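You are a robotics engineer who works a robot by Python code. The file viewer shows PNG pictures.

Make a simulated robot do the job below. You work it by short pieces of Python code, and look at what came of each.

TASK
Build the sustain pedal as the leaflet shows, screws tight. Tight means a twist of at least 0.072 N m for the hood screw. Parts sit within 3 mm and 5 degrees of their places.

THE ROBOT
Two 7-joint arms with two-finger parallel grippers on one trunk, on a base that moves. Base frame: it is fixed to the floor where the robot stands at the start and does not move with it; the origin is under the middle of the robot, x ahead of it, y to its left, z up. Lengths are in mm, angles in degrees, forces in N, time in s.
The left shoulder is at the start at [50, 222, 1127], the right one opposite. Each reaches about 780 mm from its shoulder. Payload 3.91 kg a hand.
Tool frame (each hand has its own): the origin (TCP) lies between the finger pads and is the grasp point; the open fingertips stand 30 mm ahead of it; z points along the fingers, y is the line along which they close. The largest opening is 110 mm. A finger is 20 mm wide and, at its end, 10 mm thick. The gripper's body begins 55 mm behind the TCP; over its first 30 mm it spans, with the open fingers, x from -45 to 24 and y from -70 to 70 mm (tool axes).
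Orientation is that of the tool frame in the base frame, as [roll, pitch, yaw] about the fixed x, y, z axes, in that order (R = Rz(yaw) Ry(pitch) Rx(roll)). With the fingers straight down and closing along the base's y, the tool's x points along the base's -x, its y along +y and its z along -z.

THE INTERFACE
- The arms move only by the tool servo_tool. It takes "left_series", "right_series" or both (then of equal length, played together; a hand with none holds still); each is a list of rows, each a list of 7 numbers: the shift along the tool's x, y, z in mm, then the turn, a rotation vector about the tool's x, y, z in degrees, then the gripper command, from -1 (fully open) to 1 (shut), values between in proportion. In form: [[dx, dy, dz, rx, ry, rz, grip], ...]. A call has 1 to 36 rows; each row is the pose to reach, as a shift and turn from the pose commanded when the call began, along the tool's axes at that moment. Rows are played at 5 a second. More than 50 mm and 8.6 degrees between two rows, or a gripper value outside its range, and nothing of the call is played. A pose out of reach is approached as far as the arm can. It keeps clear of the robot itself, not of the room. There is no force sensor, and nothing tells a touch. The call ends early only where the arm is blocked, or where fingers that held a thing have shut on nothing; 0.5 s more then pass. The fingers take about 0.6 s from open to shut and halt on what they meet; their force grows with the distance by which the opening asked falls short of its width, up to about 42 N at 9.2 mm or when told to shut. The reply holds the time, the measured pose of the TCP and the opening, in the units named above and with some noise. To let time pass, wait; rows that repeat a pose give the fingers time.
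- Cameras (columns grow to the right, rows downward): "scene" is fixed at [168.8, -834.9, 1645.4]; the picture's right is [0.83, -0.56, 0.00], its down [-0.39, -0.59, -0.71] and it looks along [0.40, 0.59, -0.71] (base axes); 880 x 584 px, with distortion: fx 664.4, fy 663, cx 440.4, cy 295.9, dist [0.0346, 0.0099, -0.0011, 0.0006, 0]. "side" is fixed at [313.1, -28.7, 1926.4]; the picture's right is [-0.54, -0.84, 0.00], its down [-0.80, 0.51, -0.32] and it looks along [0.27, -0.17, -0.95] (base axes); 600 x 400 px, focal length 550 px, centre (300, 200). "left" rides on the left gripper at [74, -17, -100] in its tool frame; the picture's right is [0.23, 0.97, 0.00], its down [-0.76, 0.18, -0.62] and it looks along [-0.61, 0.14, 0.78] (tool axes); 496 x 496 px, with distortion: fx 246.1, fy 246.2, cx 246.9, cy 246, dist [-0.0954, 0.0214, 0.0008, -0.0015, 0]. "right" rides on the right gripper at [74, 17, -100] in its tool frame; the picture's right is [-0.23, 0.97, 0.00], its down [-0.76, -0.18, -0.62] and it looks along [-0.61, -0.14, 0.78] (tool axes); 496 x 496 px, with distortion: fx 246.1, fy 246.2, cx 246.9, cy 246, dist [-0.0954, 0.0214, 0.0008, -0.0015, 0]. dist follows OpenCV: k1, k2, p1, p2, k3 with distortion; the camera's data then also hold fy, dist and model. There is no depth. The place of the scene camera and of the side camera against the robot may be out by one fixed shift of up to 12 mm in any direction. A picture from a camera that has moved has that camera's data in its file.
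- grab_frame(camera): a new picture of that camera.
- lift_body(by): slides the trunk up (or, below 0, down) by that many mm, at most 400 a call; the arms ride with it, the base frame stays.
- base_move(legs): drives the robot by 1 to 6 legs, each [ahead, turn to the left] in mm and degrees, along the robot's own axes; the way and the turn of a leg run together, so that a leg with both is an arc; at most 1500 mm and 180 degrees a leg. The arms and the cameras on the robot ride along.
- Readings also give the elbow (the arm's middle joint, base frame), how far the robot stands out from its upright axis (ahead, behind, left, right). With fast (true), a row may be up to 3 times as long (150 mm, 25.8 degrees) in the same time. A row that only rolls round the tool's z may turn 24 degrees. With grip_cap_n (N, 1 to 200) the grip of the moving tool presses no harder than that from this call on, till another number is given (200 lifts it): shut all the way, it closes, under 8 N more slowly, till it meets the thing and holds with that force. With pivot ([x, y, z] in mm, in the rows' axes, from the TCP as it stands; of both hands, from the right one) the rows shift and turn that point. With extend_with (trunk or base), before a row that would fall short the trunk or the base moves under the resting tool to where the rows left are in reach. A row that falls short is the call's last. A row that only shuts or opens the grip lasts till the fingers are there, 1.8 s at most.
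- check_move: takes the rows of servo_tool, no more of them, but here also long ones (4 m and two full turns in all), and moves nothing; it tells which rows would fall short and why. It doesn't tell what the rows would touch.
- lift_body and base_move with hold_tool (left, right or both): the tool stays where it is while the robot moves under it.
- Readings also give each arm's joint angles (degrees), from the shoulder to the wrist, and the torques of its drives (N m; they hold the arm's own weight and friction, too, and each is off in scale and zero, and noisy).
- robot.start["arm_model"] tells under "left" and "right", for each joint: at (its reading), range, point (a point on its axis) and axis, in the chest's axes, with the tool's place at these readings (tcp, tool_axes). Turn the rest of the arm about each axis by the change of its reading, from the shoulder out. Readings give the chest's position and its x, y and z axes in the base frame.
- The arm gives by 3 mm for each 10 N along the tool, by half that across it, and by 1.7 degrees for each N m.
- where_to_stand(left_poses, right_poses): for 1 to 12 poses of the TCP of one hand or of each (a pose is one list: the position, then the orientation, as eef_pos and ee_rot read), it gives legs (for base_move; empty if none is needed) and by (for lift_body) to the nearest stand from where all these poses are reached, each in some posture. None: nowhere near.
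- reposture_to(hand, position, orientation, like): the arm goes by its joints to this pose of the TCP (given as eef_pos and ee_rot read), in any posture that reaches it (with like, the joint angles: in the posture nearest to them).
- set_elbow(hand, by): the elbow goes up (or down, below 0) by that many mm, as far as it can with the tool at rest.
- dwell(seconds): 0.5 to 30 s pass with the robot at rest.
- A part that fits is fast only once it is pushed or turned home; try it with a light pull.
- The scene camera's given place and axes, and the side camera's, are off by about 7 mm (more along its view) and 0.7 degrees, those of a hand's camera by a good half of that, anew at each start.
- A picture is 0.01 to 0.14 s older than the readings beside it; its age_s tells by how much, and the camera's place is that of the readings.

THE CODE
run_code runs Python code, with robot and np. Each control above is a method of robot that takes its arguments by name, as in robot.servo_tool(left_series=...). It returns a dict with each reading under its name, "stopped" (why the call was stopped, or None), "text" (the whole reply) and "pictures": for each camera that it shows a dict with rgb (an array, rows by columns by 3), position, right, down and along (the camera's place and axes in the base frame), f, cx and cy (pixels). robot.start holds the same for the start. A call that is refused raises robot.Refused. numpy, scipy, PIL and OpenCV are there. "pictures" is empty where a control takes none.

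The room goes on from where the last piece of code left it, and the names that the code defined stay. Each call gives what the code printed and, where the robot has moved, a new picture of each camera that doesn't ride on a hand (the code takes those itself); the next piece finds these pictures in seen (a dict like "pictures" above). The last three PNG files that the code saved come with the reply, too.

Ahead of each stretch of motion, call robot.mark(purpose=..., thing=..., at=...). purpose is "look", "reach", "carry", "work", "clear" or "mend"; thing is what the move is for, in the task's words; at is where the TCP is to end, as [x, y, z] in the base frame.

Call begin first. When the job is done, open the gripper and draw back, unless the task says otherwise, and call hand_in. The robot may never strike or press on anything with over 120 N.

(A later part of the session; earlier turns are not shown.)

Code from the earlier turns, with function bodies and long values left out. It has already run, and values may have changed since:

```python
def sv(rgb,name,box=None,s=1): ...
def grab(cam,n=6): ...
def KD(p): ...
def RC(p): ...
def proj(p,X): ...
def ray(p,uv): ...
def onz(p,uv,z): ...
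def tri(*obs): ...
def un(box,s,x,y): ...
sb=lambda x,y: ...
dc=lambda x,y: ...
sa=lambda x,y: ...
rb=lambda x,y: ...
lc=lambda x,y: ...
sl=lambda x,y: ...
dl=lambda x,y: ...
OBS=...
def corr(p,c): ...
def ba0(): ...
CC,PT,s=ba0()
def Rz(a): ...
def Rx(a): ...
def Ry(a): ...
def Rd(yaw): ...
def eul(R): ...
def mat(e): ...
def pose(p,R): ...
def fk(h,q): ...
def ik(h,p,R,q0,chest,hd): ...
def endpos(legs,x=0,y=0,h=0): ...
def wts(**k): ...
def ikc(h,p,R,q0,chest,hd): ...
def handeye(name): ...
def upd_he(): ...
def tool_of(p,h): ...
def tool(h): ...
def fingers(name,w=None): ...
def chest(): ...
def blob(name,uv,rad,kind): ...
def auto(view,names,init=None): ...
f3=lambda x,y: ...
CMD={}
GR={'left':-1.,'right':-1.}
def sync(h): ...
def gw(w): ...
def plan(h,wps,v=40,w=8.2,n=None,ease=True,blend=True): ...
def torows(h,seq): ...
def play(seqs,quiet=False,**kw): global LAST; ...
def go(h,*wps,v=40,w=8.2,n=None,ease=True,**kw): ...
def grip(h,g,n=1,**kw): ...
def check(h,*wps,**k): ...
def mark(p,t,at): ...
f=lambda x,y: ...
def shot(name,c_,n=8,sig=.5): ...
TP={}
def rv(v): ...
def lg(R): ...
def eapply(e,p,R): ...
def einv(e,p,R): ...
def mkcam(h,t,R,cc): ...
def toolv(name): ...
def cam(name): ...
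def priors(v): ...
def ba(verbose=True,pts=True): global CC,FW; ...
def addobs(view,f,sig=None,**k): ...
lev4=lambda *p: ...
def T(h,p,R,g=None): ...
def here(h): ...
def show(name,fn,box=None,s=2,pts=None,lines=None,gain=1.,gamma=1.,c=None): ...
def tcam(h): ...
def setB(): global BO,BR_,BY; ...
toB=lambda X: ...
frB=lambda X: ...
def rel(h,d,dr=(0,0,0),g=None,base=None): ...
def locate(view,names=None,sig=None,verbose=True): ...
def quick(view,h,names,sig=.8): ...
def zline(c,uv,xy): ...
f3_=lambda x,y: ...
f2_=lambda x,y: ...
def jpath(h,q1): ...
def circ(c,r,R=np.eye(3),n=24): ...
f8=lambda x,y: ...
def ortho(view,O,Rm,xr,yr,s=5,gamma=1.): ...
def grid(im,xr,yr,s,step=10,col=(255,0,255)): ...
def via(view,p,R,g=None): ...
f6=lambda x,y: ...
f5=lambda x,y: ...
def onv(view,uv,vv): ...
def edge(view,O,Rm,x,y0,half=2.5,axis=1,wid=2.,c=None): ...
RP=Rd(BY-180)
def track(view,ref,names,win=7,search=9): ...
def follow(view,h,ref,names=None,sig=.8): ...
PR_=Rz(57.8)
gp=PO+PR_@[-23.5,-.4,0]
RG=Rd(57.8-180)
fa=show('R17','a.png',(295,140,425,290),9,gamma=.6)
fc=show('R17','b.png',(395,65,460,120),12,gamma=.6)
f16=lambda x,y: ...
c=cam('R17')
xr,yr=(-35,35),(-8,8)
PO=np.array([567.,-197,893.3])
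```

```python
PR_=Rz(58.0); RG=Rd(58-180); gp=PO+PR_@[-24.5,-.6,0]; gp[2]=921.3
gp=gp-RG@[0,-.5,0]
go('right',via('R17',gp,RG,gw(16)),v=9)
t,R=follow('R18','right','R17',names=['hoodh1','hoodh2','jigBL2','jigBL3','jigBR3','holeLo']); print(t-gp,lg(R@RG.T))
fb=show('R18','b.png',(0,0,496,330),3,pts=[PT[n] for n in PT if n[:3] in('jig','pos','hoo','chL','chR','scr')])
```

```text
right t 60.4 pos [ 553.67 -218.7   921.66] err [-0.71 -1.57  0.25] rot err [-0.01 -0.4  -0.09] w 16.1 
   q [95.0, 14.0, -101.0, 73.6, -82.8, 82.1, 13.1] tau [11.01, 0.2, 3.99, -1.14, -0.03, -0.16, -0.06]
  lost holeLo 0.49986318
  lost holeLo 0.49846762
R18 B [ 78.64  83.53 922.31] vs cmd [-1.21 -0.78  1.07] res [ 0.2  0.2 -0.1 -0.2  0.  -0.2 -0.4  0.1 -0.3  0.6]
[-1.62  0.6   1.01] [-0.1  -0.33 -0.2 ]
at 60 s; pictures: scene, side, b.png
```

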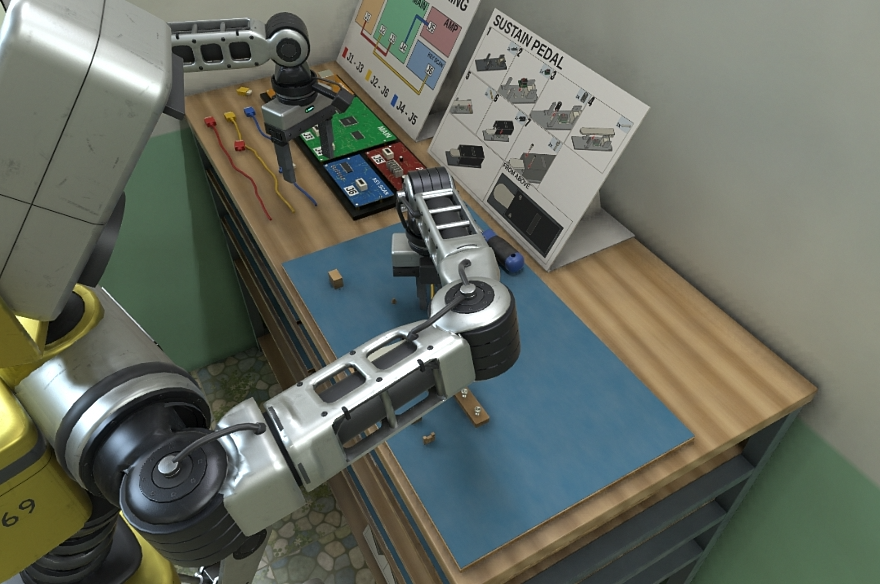

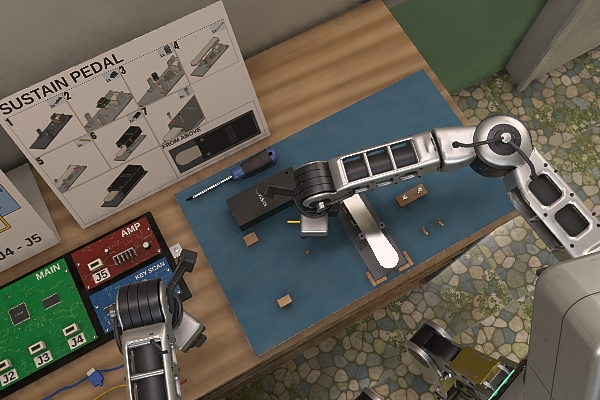

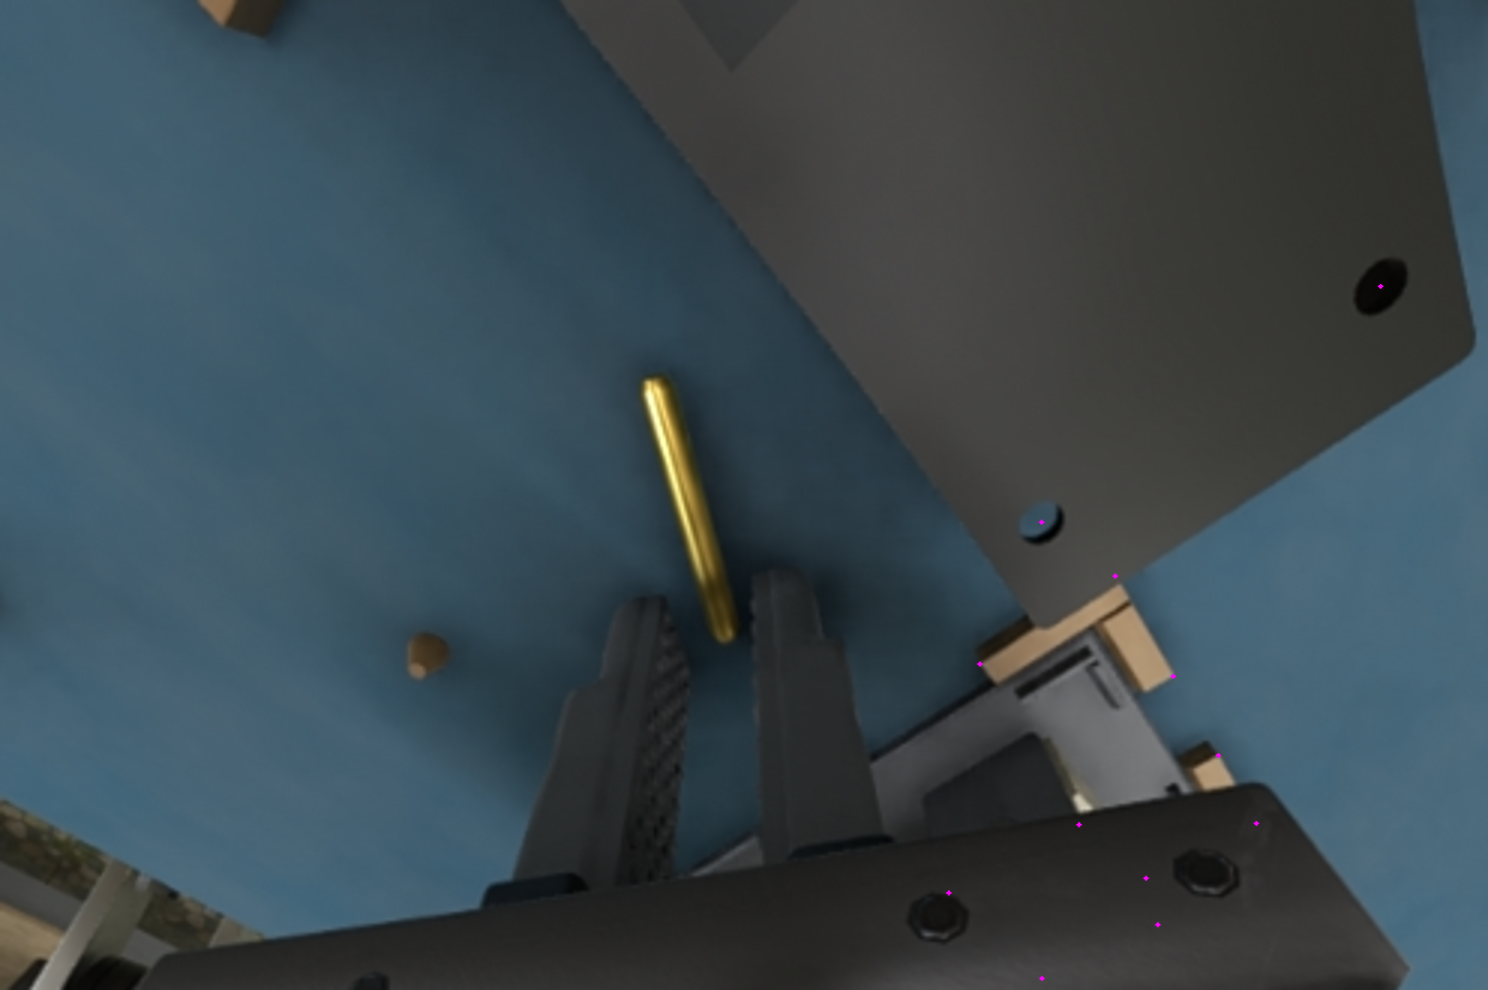

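```python
e=via('R18',gp,RG,gw(14)); go('right',(CMD['right'][0]+(e[0]-CMD['right'][0])*[.8,.8,1],CMD['right'][1],GR['right']),n=2)
grip('right',1.,grip_cap_n=200)
t,R=follow('R19','right','R18'); print(t-gp,lg(R@RG.T))
def orthoT(view,z,xr,yr,s,gamma=.8):
    t,R=toolv(view); return ortho(view,t+R@[0,0,z],R,xr,yr,s,gamma)
zpin=t[2]-893.4; print(zpin)
xr,yr=(-15,60),(-12,12)
sv(np.vstack([grid(orthoT(v,zpin,xr,yr,16),xr,yr,16,5) for v in ('R18','R19')]),'a.png')
```

```text
right t 61.1 pos [ 554.3  -218.26  921.75] err [-1.37 -0.65  1.35] rot err [-0.05 -0.13  0.02] w 16.5 
   q [94.9, 13.8, -100.9, 73.1, -82.5, 82.2, 12.6] tau [10.81, -0.25, 3.93, -1.96, -0.39, -0.34, -0.01]
right t 61.7 pos [ 555.17 -218.33  921.64] err [-0.5  -0.71  1.24] rot err [ 0.01 -0.19  0.19] w 4.6 
   q [94.9, 13.9, -100.8, 73.0, -82.6, 82.2, 12.3] tau [10.77, 0.2, 3.34, -0.53, -0.04, -0.09, 0.03]
R19 B [ 79.97  83.72 922.23] vs cmd [-1.21 -0.19  2.  ] res [ 0.2  0.2 -0.1 -0.2  0.  -0.3 -0.4  0.1 -0.3  0.6]
[-0.28  0.71  0.93] [-0.03 -0.14  0.05]
28.82665116617011
at 62 s; pictures: scene, side, a.png
```

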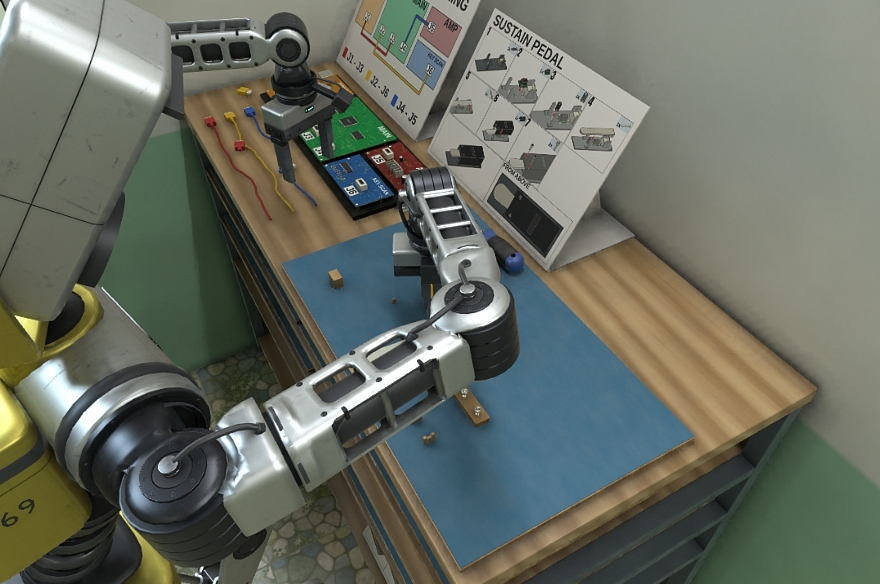

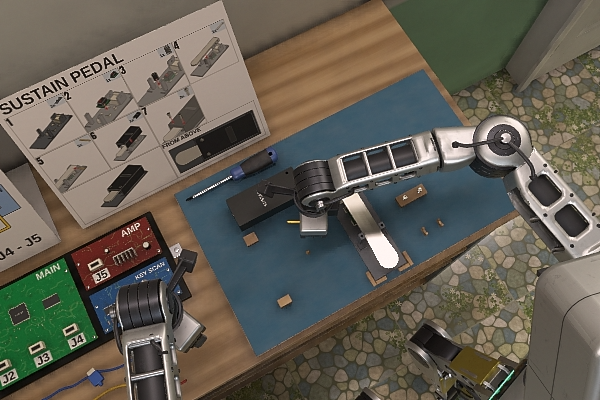

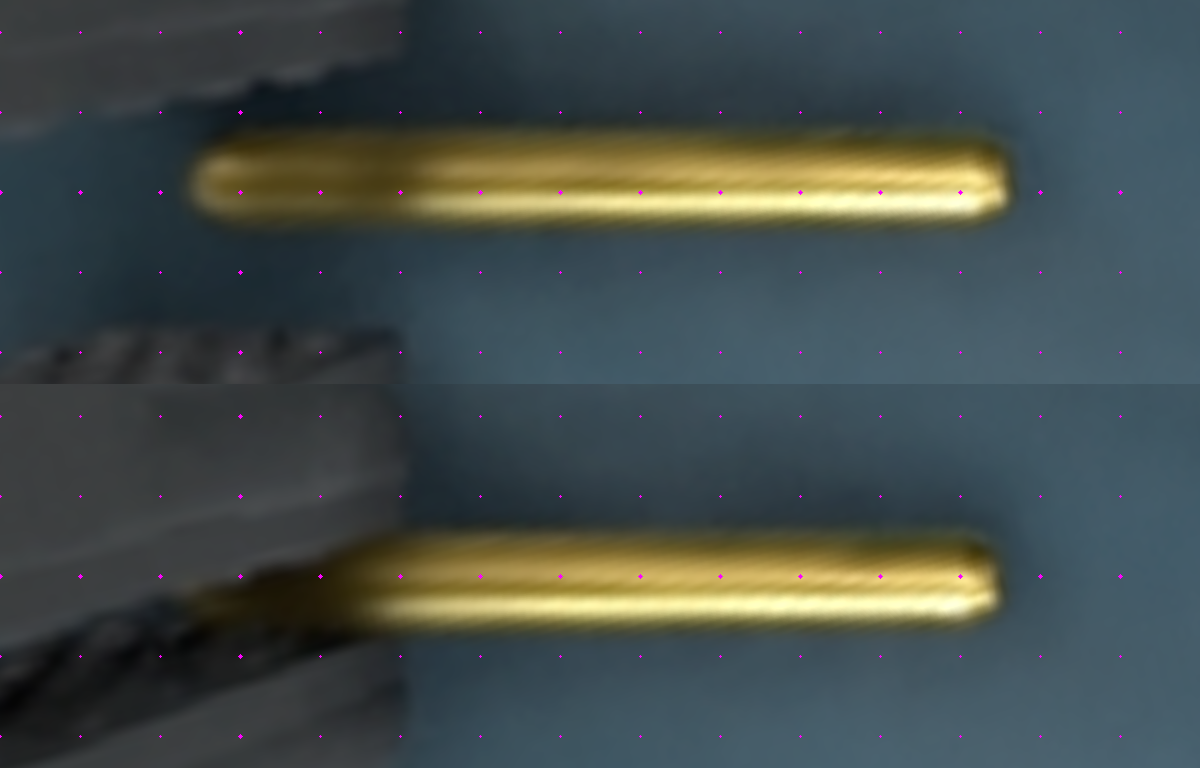

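```python
RI=Rd(BY-90); ZI=TP['R19'][0][2]+23.05
mark('carry','pin',frB([99.9,-72,ZI]))
p0,R0_=CMD['right']
go('right',(p0+[0,0,8],R0_),(p0+[0,-4,46],rv([0,0,6])@R0_),T('right',frB([88,45,976]),rv([0,0,16])@R0_),T('right',frB([99.9,-60,975]),RI),T('right',frB([99.9,-74,966]),RI),T('right',frB([99.9,-74,ZI]),RI),v=22)
shot('R20','right',sig=.8)
fb=show('R20','b.png',(0,0,496,330),3,pts=[PT[n] for n in PT if n[:3] in('jig','pos','hoo','chL','chR','scr','pkB','pkF')])
sv(np.vstack([grid(orthoT(v,zpin,xr,yr,16),xr,yr,16,5) for v in ('R19','R20')]),'a.png')
```

```text
right t 64.7 pos [ 564.18 -379.12  945.13] err [ 0.26 -2.68 -0.16] rot err [-0.28  0.08 -0.21] w 4.6 
   q [98.5, 41.5, -100.3, 91.5, -83.7, 85.4, -24.6] tau [11.42, -0.71, 5.01, -0.9, 0.06, -0.01, 0.0]
at 65 s; pictures: scene, side, b.png, a.png
```

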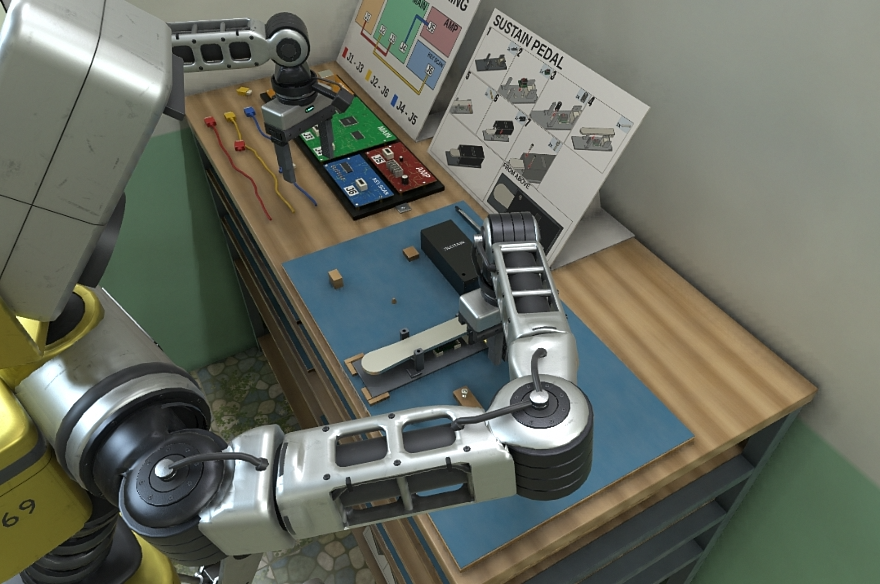

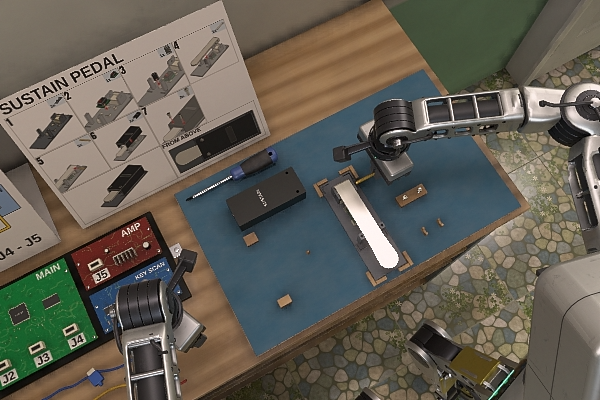

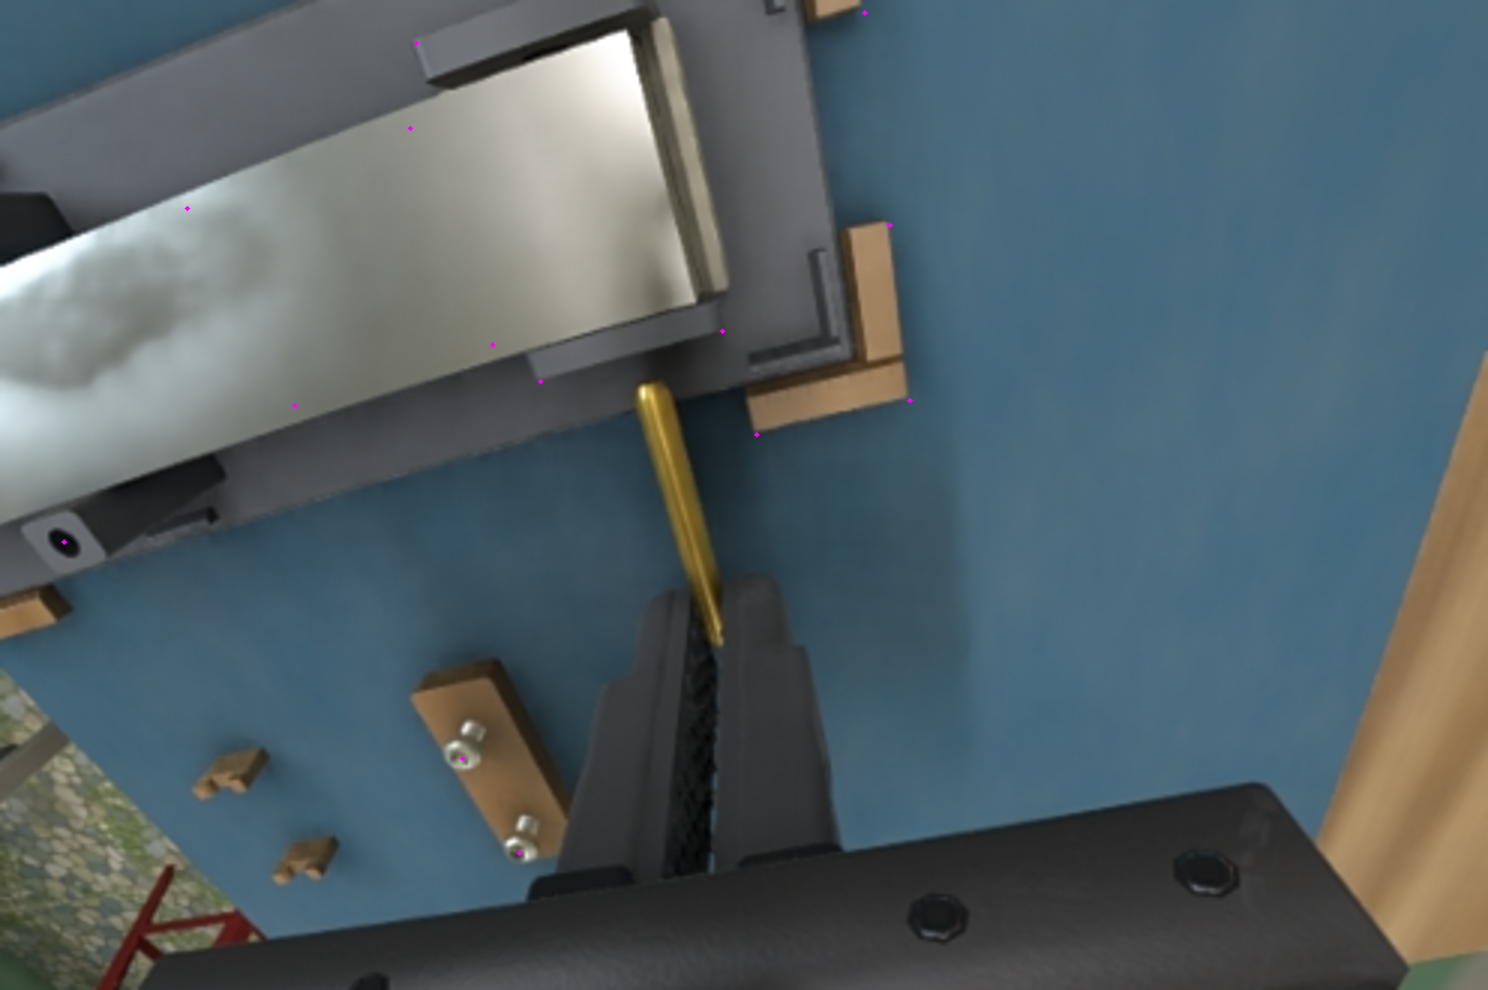

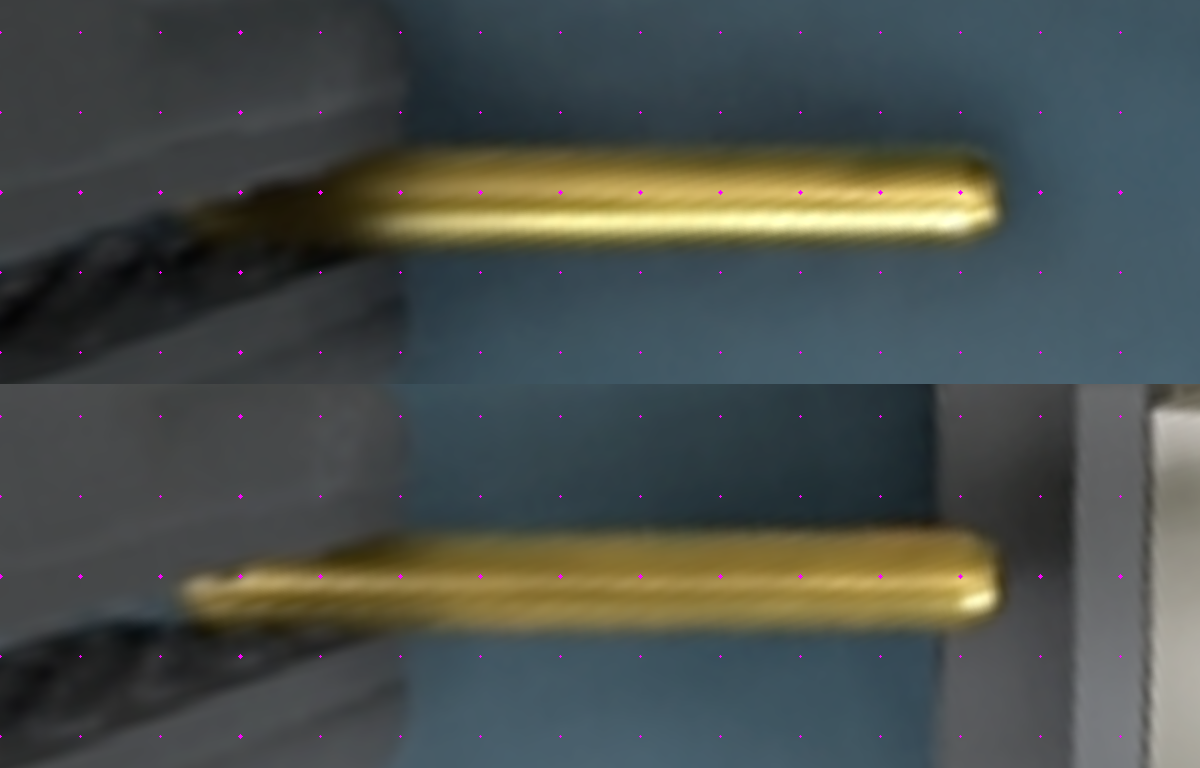

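```python
addobs('R20',fb,postR=(65,542),jigBR=(909,397),jigBR2=(755,432),jigBR3=(888,221),jigBL3=(861,8),scr1=(461,757),scr2=(519,853),chRF=(539,380),chLF=(414,40))
auto('R20',['postR'])
t,R=locate('R20')
def jigfix(view,names):
    """refine jig corners from their two straight top edges"""
    D={'jigBR':(-1,1),'jigBR2':(1,1),'jigBR3':(-1,-1),'jigBL':(-1,-1),'jigBL2':(1,-1),'jigBL3':(-1,1),'jigFL':(1,-1),'jigFR':(1,1)}
    for n in names:
        z=PT[n][2]; b=toB(onz(cam(view),OBS[n][view],z)); du,dv=D[n]; O=frB([0,0,z])
        vv=edge(view,O,BR_,b[0]+3.5*du,b[1],half=1.3,wid=1.8); uu=edge(view,O,BR_,b[1]+3.3*dv,b[0],half=1.3,axis=0,wid=1.6)
        u=proj(cam(view),frB([uu,vv,z]))[0]; print(n,(u-OBS[n][view]).round(1),end=' '); OBS[n][view]=u
    print()
jigfix('R20',['jigBR','jigBR2','jigBR3'])
t,R=locate('R20'); print(lg(R@RI.T)@BR_)
PTIP=np.array([47.4,-.3,zpin]); PTAIL=np.array([-2.6,-.35,zpin])
print('tip',toB(t+R@PTIP),'tail',toB(t+R@PTAIL))
O=frB([0,0,923.8])
print('lever edges',[(edge('R20',O,BR_,u,-16.5,half=1.5),edge('R20',O,BR_,u,15.5,half=1.5)) for u in (30,50,70,80)],'rear',[edge('R20',O,BR_,v,111.2,half=1.5,axis=0) for v in (-10,0,10)])
O=frB([0,0,924.35]); print('cheek R',edge('R20',O,BR_,-19,85.2,half=1.5,axis=0,wid=.8),edge('R20',O,BR_,-19,113.7,half=1.5,axis=0,wid=.8),edge('R20',O,BR_,100,-21,half=1.5))
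xr2,yr2=(70,150),(-50,25)
sv(grid(ortho('R20',frB([0,0,924.35]),BR_,xr2,yr2,14,.7),xr2,yr2,14,5),'a.png')
```

```text
R20 postR [-0.4  0.2]; 
R20 B [ 99.96 -74.22 945.34] vs cmd [ 0.06 -0.22  0.06] res [-0.  -0.1  0.6 -0.1  0.5 -0.6 -0.   0.1 -0.9  0.4 -0.4  0.   0.3 -0.1  0.   0.1  0.1  0. ]
jigBR [-0.7 -0.1] jigBR2 [-0.3 -0.1] jigBR3 [-0.5 -0.3] 
R20 B [100.08 -74.24 945.48] vs cmd [ 0.18 -0.24  0.21] res [-0.  -0.1  0.5 -0.2  0.4 -0.7  0.4  0.1 -1.1  0.5 -0.6 -0.  -0.  -0.1  0.2  0.4  0.2  0.1]
[-0.21  0.12 -0.25]
tip [ 99.92 -26.95 916.48] tail [ 99.65 -76.95 916.67]
lever edges [(-17.05, 15.01), (-16.87, 15.07), (-16.82, 15.15), (-16.72, 15.22)] rear [111.27, 111.16, 111.16]
cheek R 85.0 113.51 -20.96
at 65 s; pictures: a.png
```

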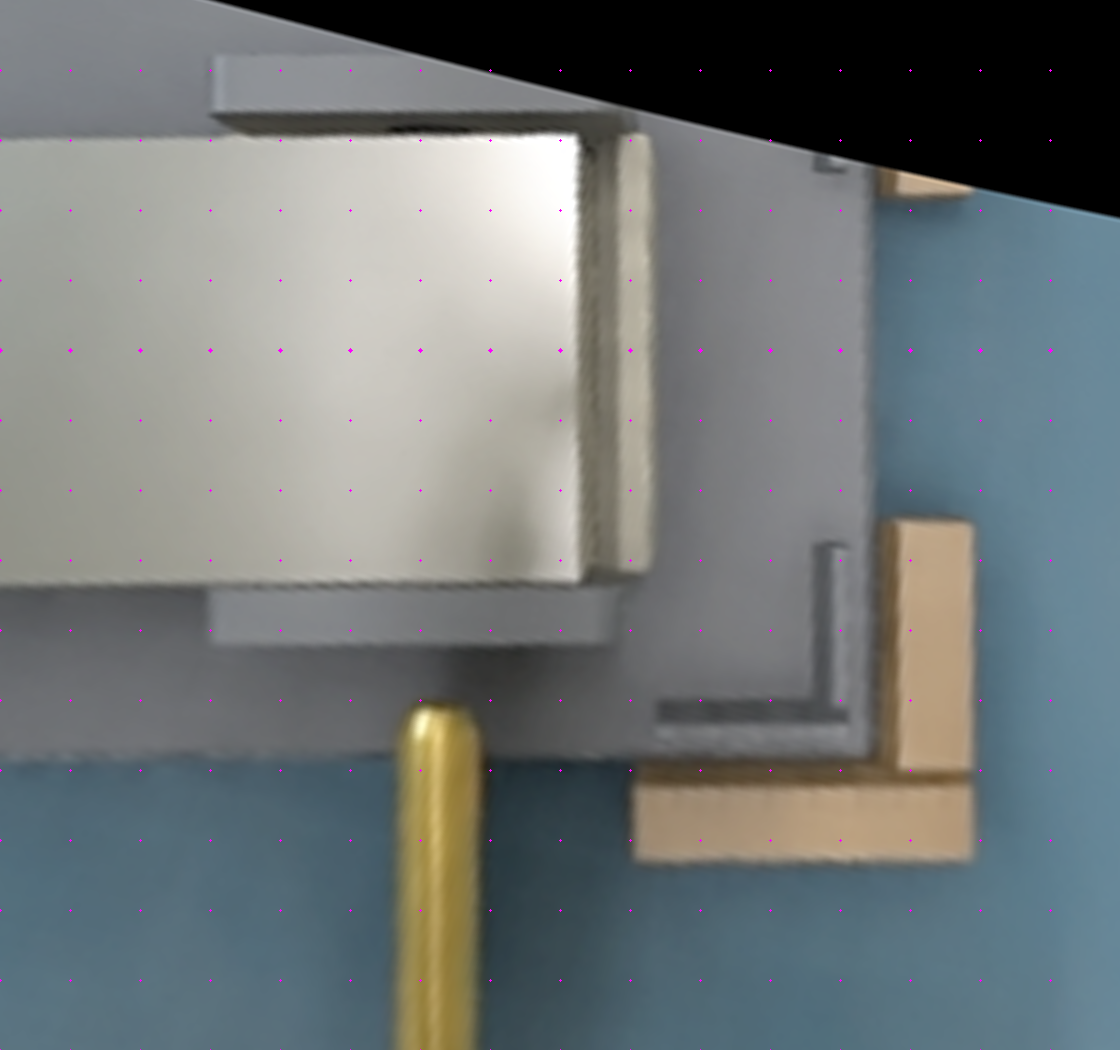

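```python
mark('work','pin',frB([99.5,-32,ZI]))
go('right',rel('right',[-.6,3,0],[.1,0,.15]),rel('right',[-.6,10,0],[.1,0,.15]),v=2.5)
NP=['postR','jigBR','jigBR2','jigBR3','scr1','chRF','chLF']
t,R=follow('R21','right','R20',names=NP); print(lg(R@RI.T)@BR_,'tip',toB(t+R@PTIP),'tail',toB(t+R@PTAIL))
sv(np.vstack([grid(orthoT(v,zpin,xr,yr,16),xr,yr,16,5) for v in ('R20','R21')]),'a.png')
```

```text
right t 66.4 pos [ 563.67 -369.94  945.07] err [-0.31 -3.52 -0.22] rot err [ 0.   -0.37 -0.14] w 4.6 
   q [98.2, 40.4, -100.0, 91.4, -83.9, 84.9, -23.8] tau [10.47, -1.44, 4.86, 0.48, 0.4, -0.07, -0.07]
R21 B [ 98.95 -65.04 945.29] vs cmd [-0.34 -1.04  0.02] res [ 0.   0.   0.6 -0.3  0.3 -0.2 -1.2  0.1 -0.8 -0.2  0.   0.1  0.1 -0. ]
[ 0.2  -0.29  0.05] tip [ 98.75 -17.54 916.62] tail [ 98.75 -67.54 916.45]
at 66 s; pictures: scene, side, a.png
```

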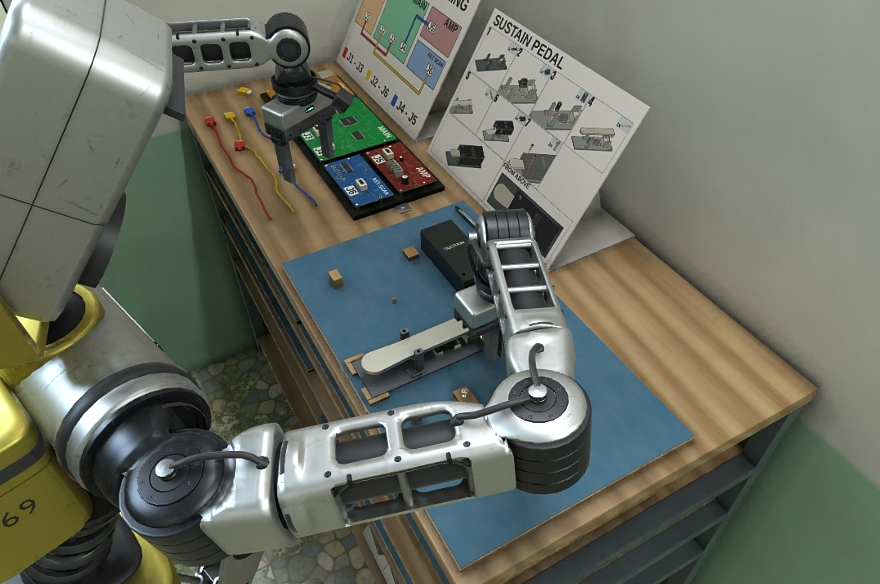

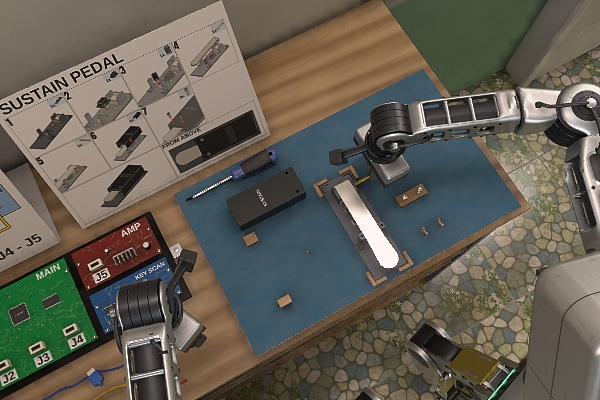

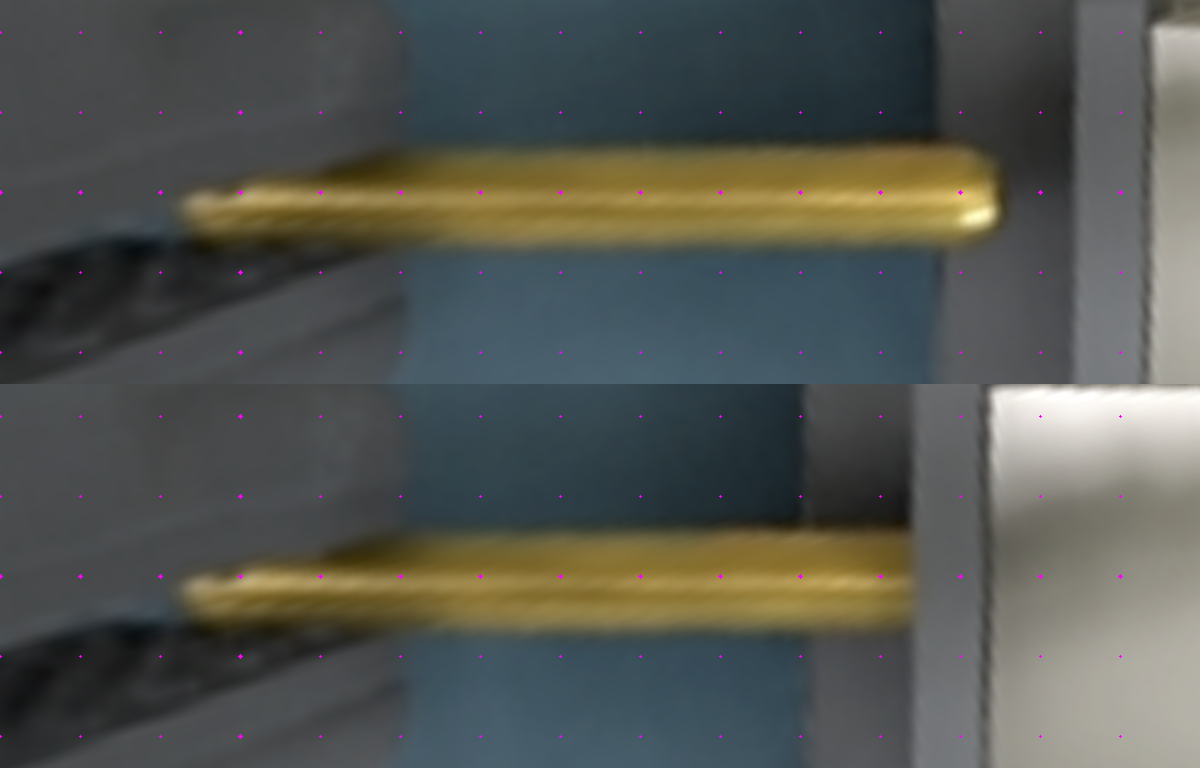

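```python
go('right',rel('right',[.35,3,0]),rel('right',[.35,12,0]),v=3)
t,R=follow('R22','right','R21',names=NP); print(lg(R@RI.T)@BR_,'tip',toB(t+R@PTIP),'tail',toB(t+R@PTAIL))
sv(np.vstack([grid(orthoT(v,zpin,xr,yr,16),xr,yr,16,5) for v in ('R21','R22')]),'a.png')
```

```text
right t 67.8 pos [ 566.64 -356.27  945.15] err [ 1.53 -1.79 -0.14] rot err [ 0.04 -0.28  0.12] w 4.6 
   q [97.9, 38.0, -99.7, 89.9, -83.7, 84.9, -23.2] tau [10.96, -0.53, 4.94, -0.96, 0.14, 0.02, -0.09]
R22 B [ 99.11 -51.71 944.89] vs cmd [-0.53  0.29 -0.37] res [ 0.  -0.1  0.5 -0.1  0.3  0.1 -1.   0.  -0.6  0.   0.1  0.4  0.1  0.1]
[ 0.28 -0.22  0.24] tip [ 98.72  -4.17 916.29] tail [ 98.88 -54.17 916.05]
at 68 s; pictures: scene, side, a.png
```

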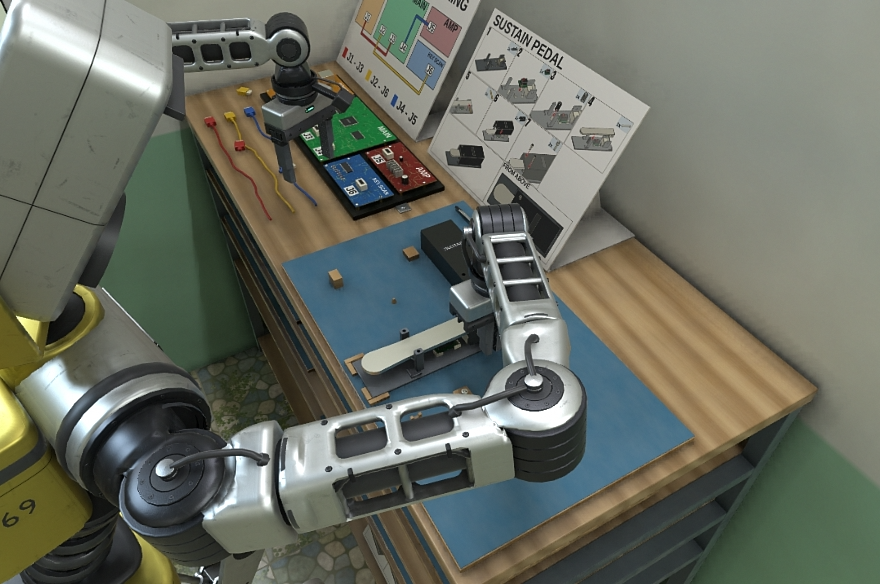

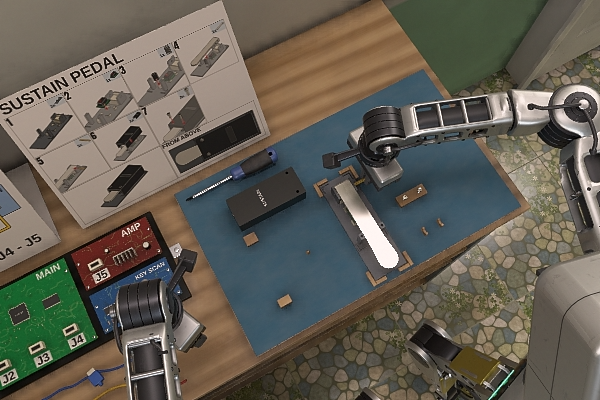

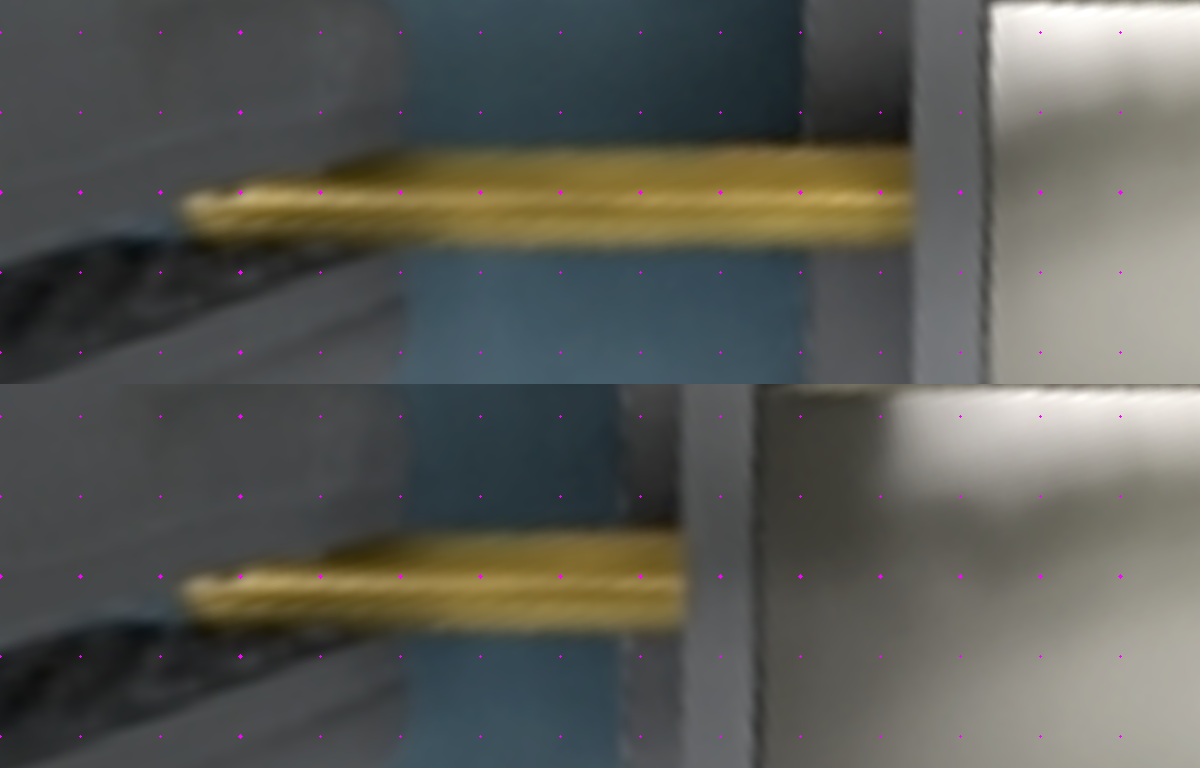

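```python
go('right',rel('right',[.1,19.3,.1]),v=5)
t,R=follow('R23','right','R22',names=NP); print(lg(R@RI.T)@BR_,'tip',toB(t+R@PTIP),'tail',toB(t+R@PTAIL))
if abs(toB(t)[1]+32.4)<1.5:
    grip('right',gw(13),quiet=True)
    go('right',rel('right',[0,-15,-2]),v=9,quiet=True)
    grip('right',1.,quiet=True)
    t,R=follow('R24','right','R22',names=NP)
    xr2,yr2=(70,135),(-55,35)
    sv(grid(ortho('R24',frB([0,0,916.4]),BR_,xr2,yr2,12,.7),xr2,yr2,12,5),'a.png')
```

```text
right t 69.2 pos [ 567.28 -335.19  944.24] err [ 0.8   0.03 -1.15] rot err [ 0.04 -0.32  0.18] w 4.6 
   q [98.2, 34.5, -100.6, 87.6, -83.0, 84.1, -22.1] tau [11.42, -0.24, 4.88, -0.72, 0.23, 0.01, 0.0]
  lost scr1 0.50847715
  lost chRF 0.3993214
  lost scr1 0.5085457
  lost chRF 0.28200197
R23 B [ 99.1  -32.01 944.83] vs cmd [-0.62  0.69 -0.51] res [-0.  -0.1  0.1  0.  -0.7  0.1  0.1  0.4  0.2  0.1]
[ 0.25 -0.24  0.27] tip [ 98.7   15.51 916.21] tail [ 98.89 -34.49 915.99]
  lost chRF 0.69889647
  lost chRF 0.6997012
R24 B [ 98.63 -47.01 943.15] vs cmd [-1.11  0.69 -0.21] res [-0.  -0.   0.2 -0.3  0.2 -0.1 -0.8  0.2  0.   0.3  0.1  0. ]
at 71 s; pictures: scene, side, a.png
```

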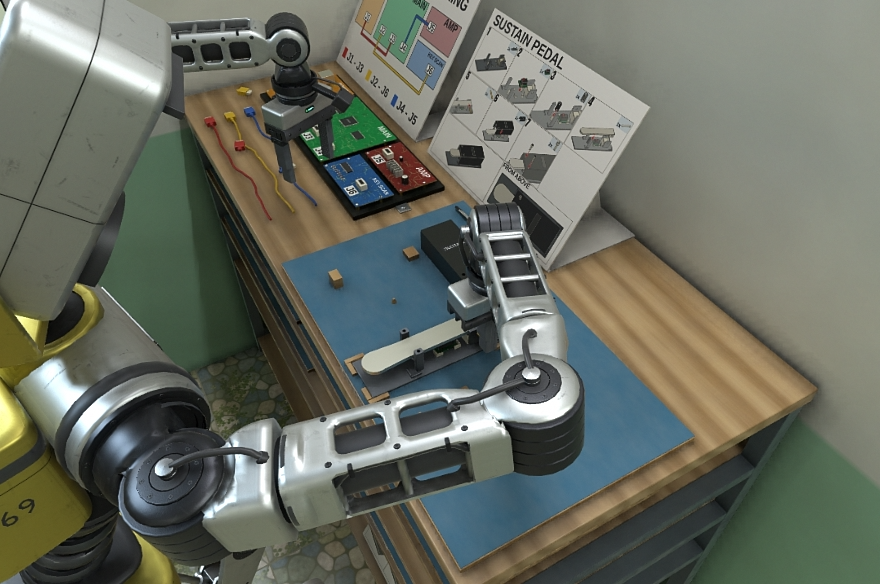

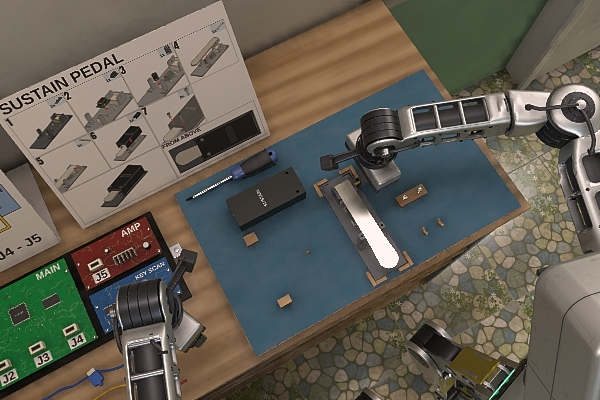

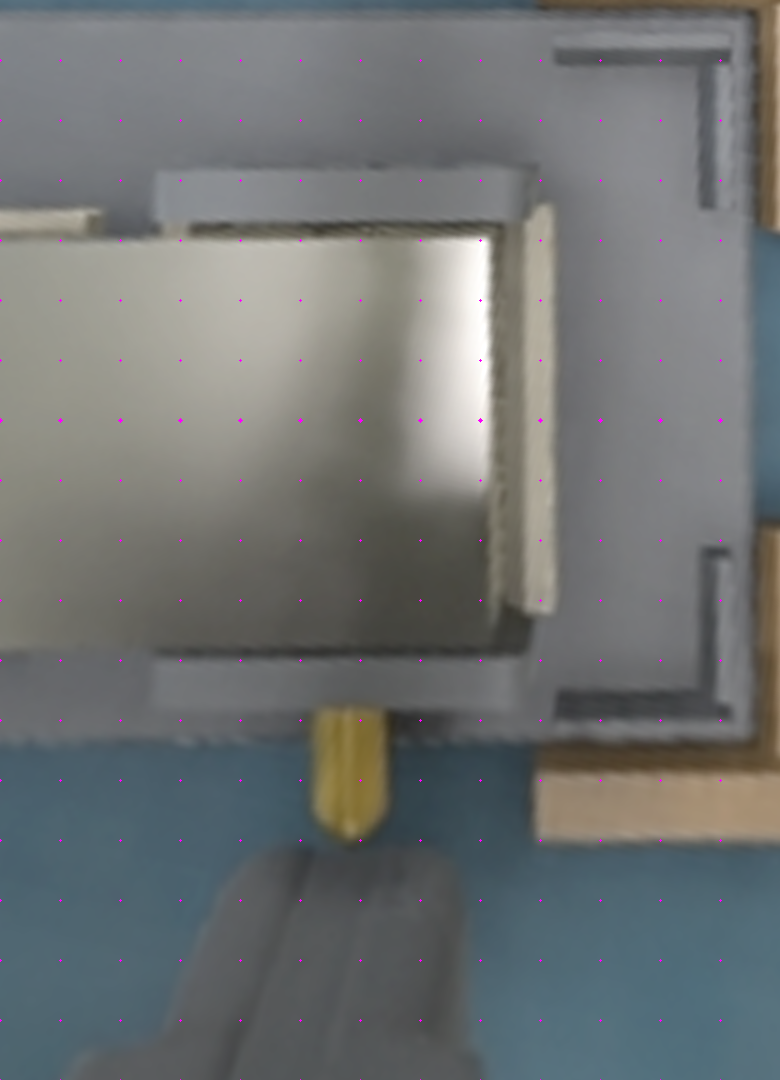

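```python
mark('work','pin',frB([99.2,-35.2,943]))
go('right',rel('right',[.5,11.8,0]),v=2.5)
t,R=follow('R25','right','R23')
sv(grid(ortho('R25',frB([0,0,916.4]),BR_,xr2,yr2,12,.7),xr2,yr2,12,5),'a.png')
```

```text
right t 72.8 pos [ 567.5  -341.41  942.9 ] err [ 0.73 -2.97 -0.49] rot err [ 0.08 -0.28  0.18] w 0.2 
   q [98.0, 35.2, -100.5, 88.0, -83.3, 84.0, -22.3] tau [11.28, -0.29, 4.72, -0.75, 0.02, -0.05, 0.04]
R25 B [ 99.45 -35.95 943.11] vs cmd [-0.78 -0.04 -0.23] res [-0.  -0.1  0.2  0.  -0.7 -0.   0.1  0.5  0.   0.1]
at 73 s; pictures: scene, side, a.png
```

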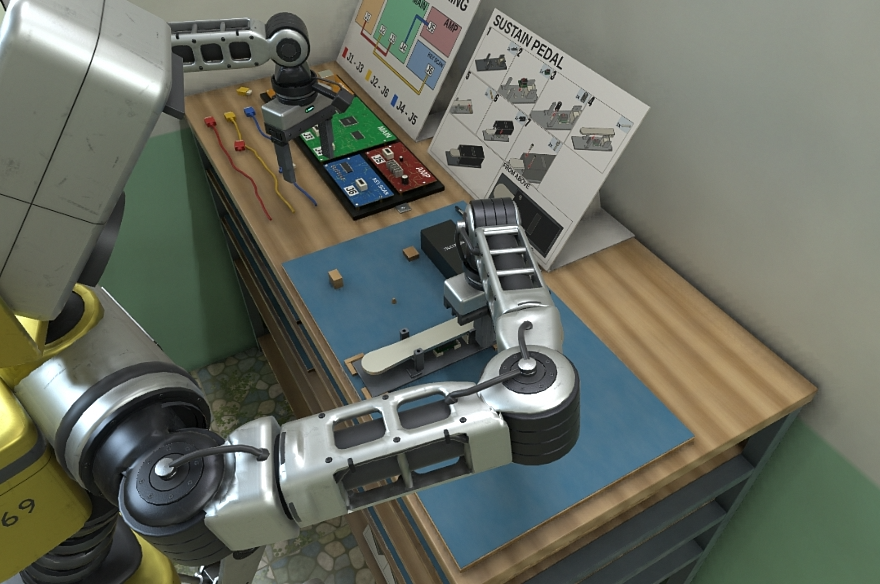

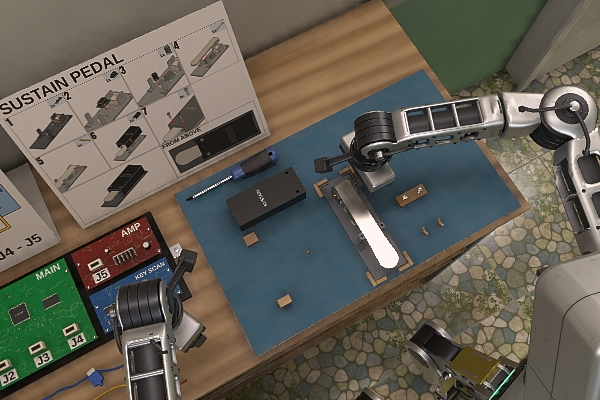

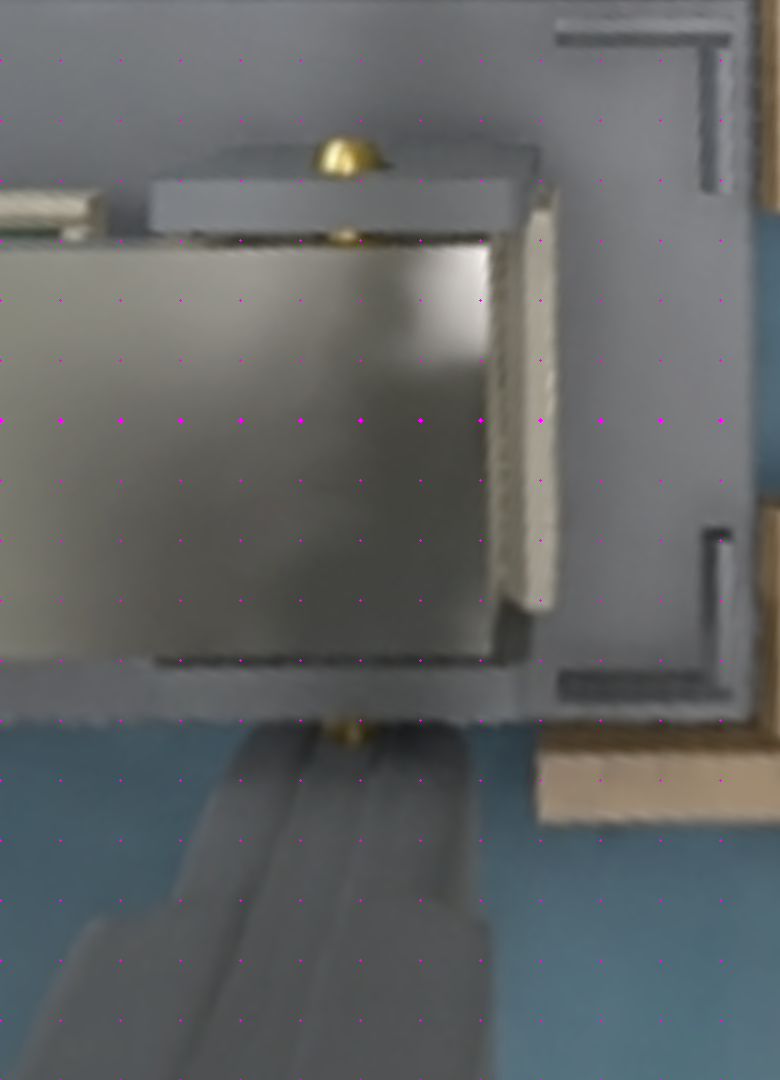

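```python
go('right',rel('right',[0,1.3,0]),n=2,quiet=True)
t,R=follow('R26','right','R23')
sv(grid(ortho('R26',frB([0,0,916.4]),BR_,xr2,yr2,10,.7),xr2,yr2,10,5),'a.png')
if abs(toB(t)[1]+34.6)<.8:
    mark('clear','pin',frB([90,-50,1000]))
    go('right',rel('right',[0,-7,2]),rel('right',[0,-12,25],g=gw(10)),T('right',frB([90,-52,1005]),Rd(BY-75),gw(24)),v=20)
    t,R=follow('R27','right','R22',names=['postR','postL','jigBR','jigBR2','jigBR3','jigBL3','scr1'])
    sv(grid(ortho('R27',frB([0,0,916.4]),BR_,xr2,yr2,10,.7),xr2,yr2,10,5),'b.png')
```

```text
R26 B [ 99.4  -33.66 943.22] vs cmd [-0.83  0.94 -0.12] res [-0.  -0.1  0.1  0.1 -0.6  0.1  0.1  0.4  0.1  0.2]
at 74 s; pictures: scene, side, a.png
```

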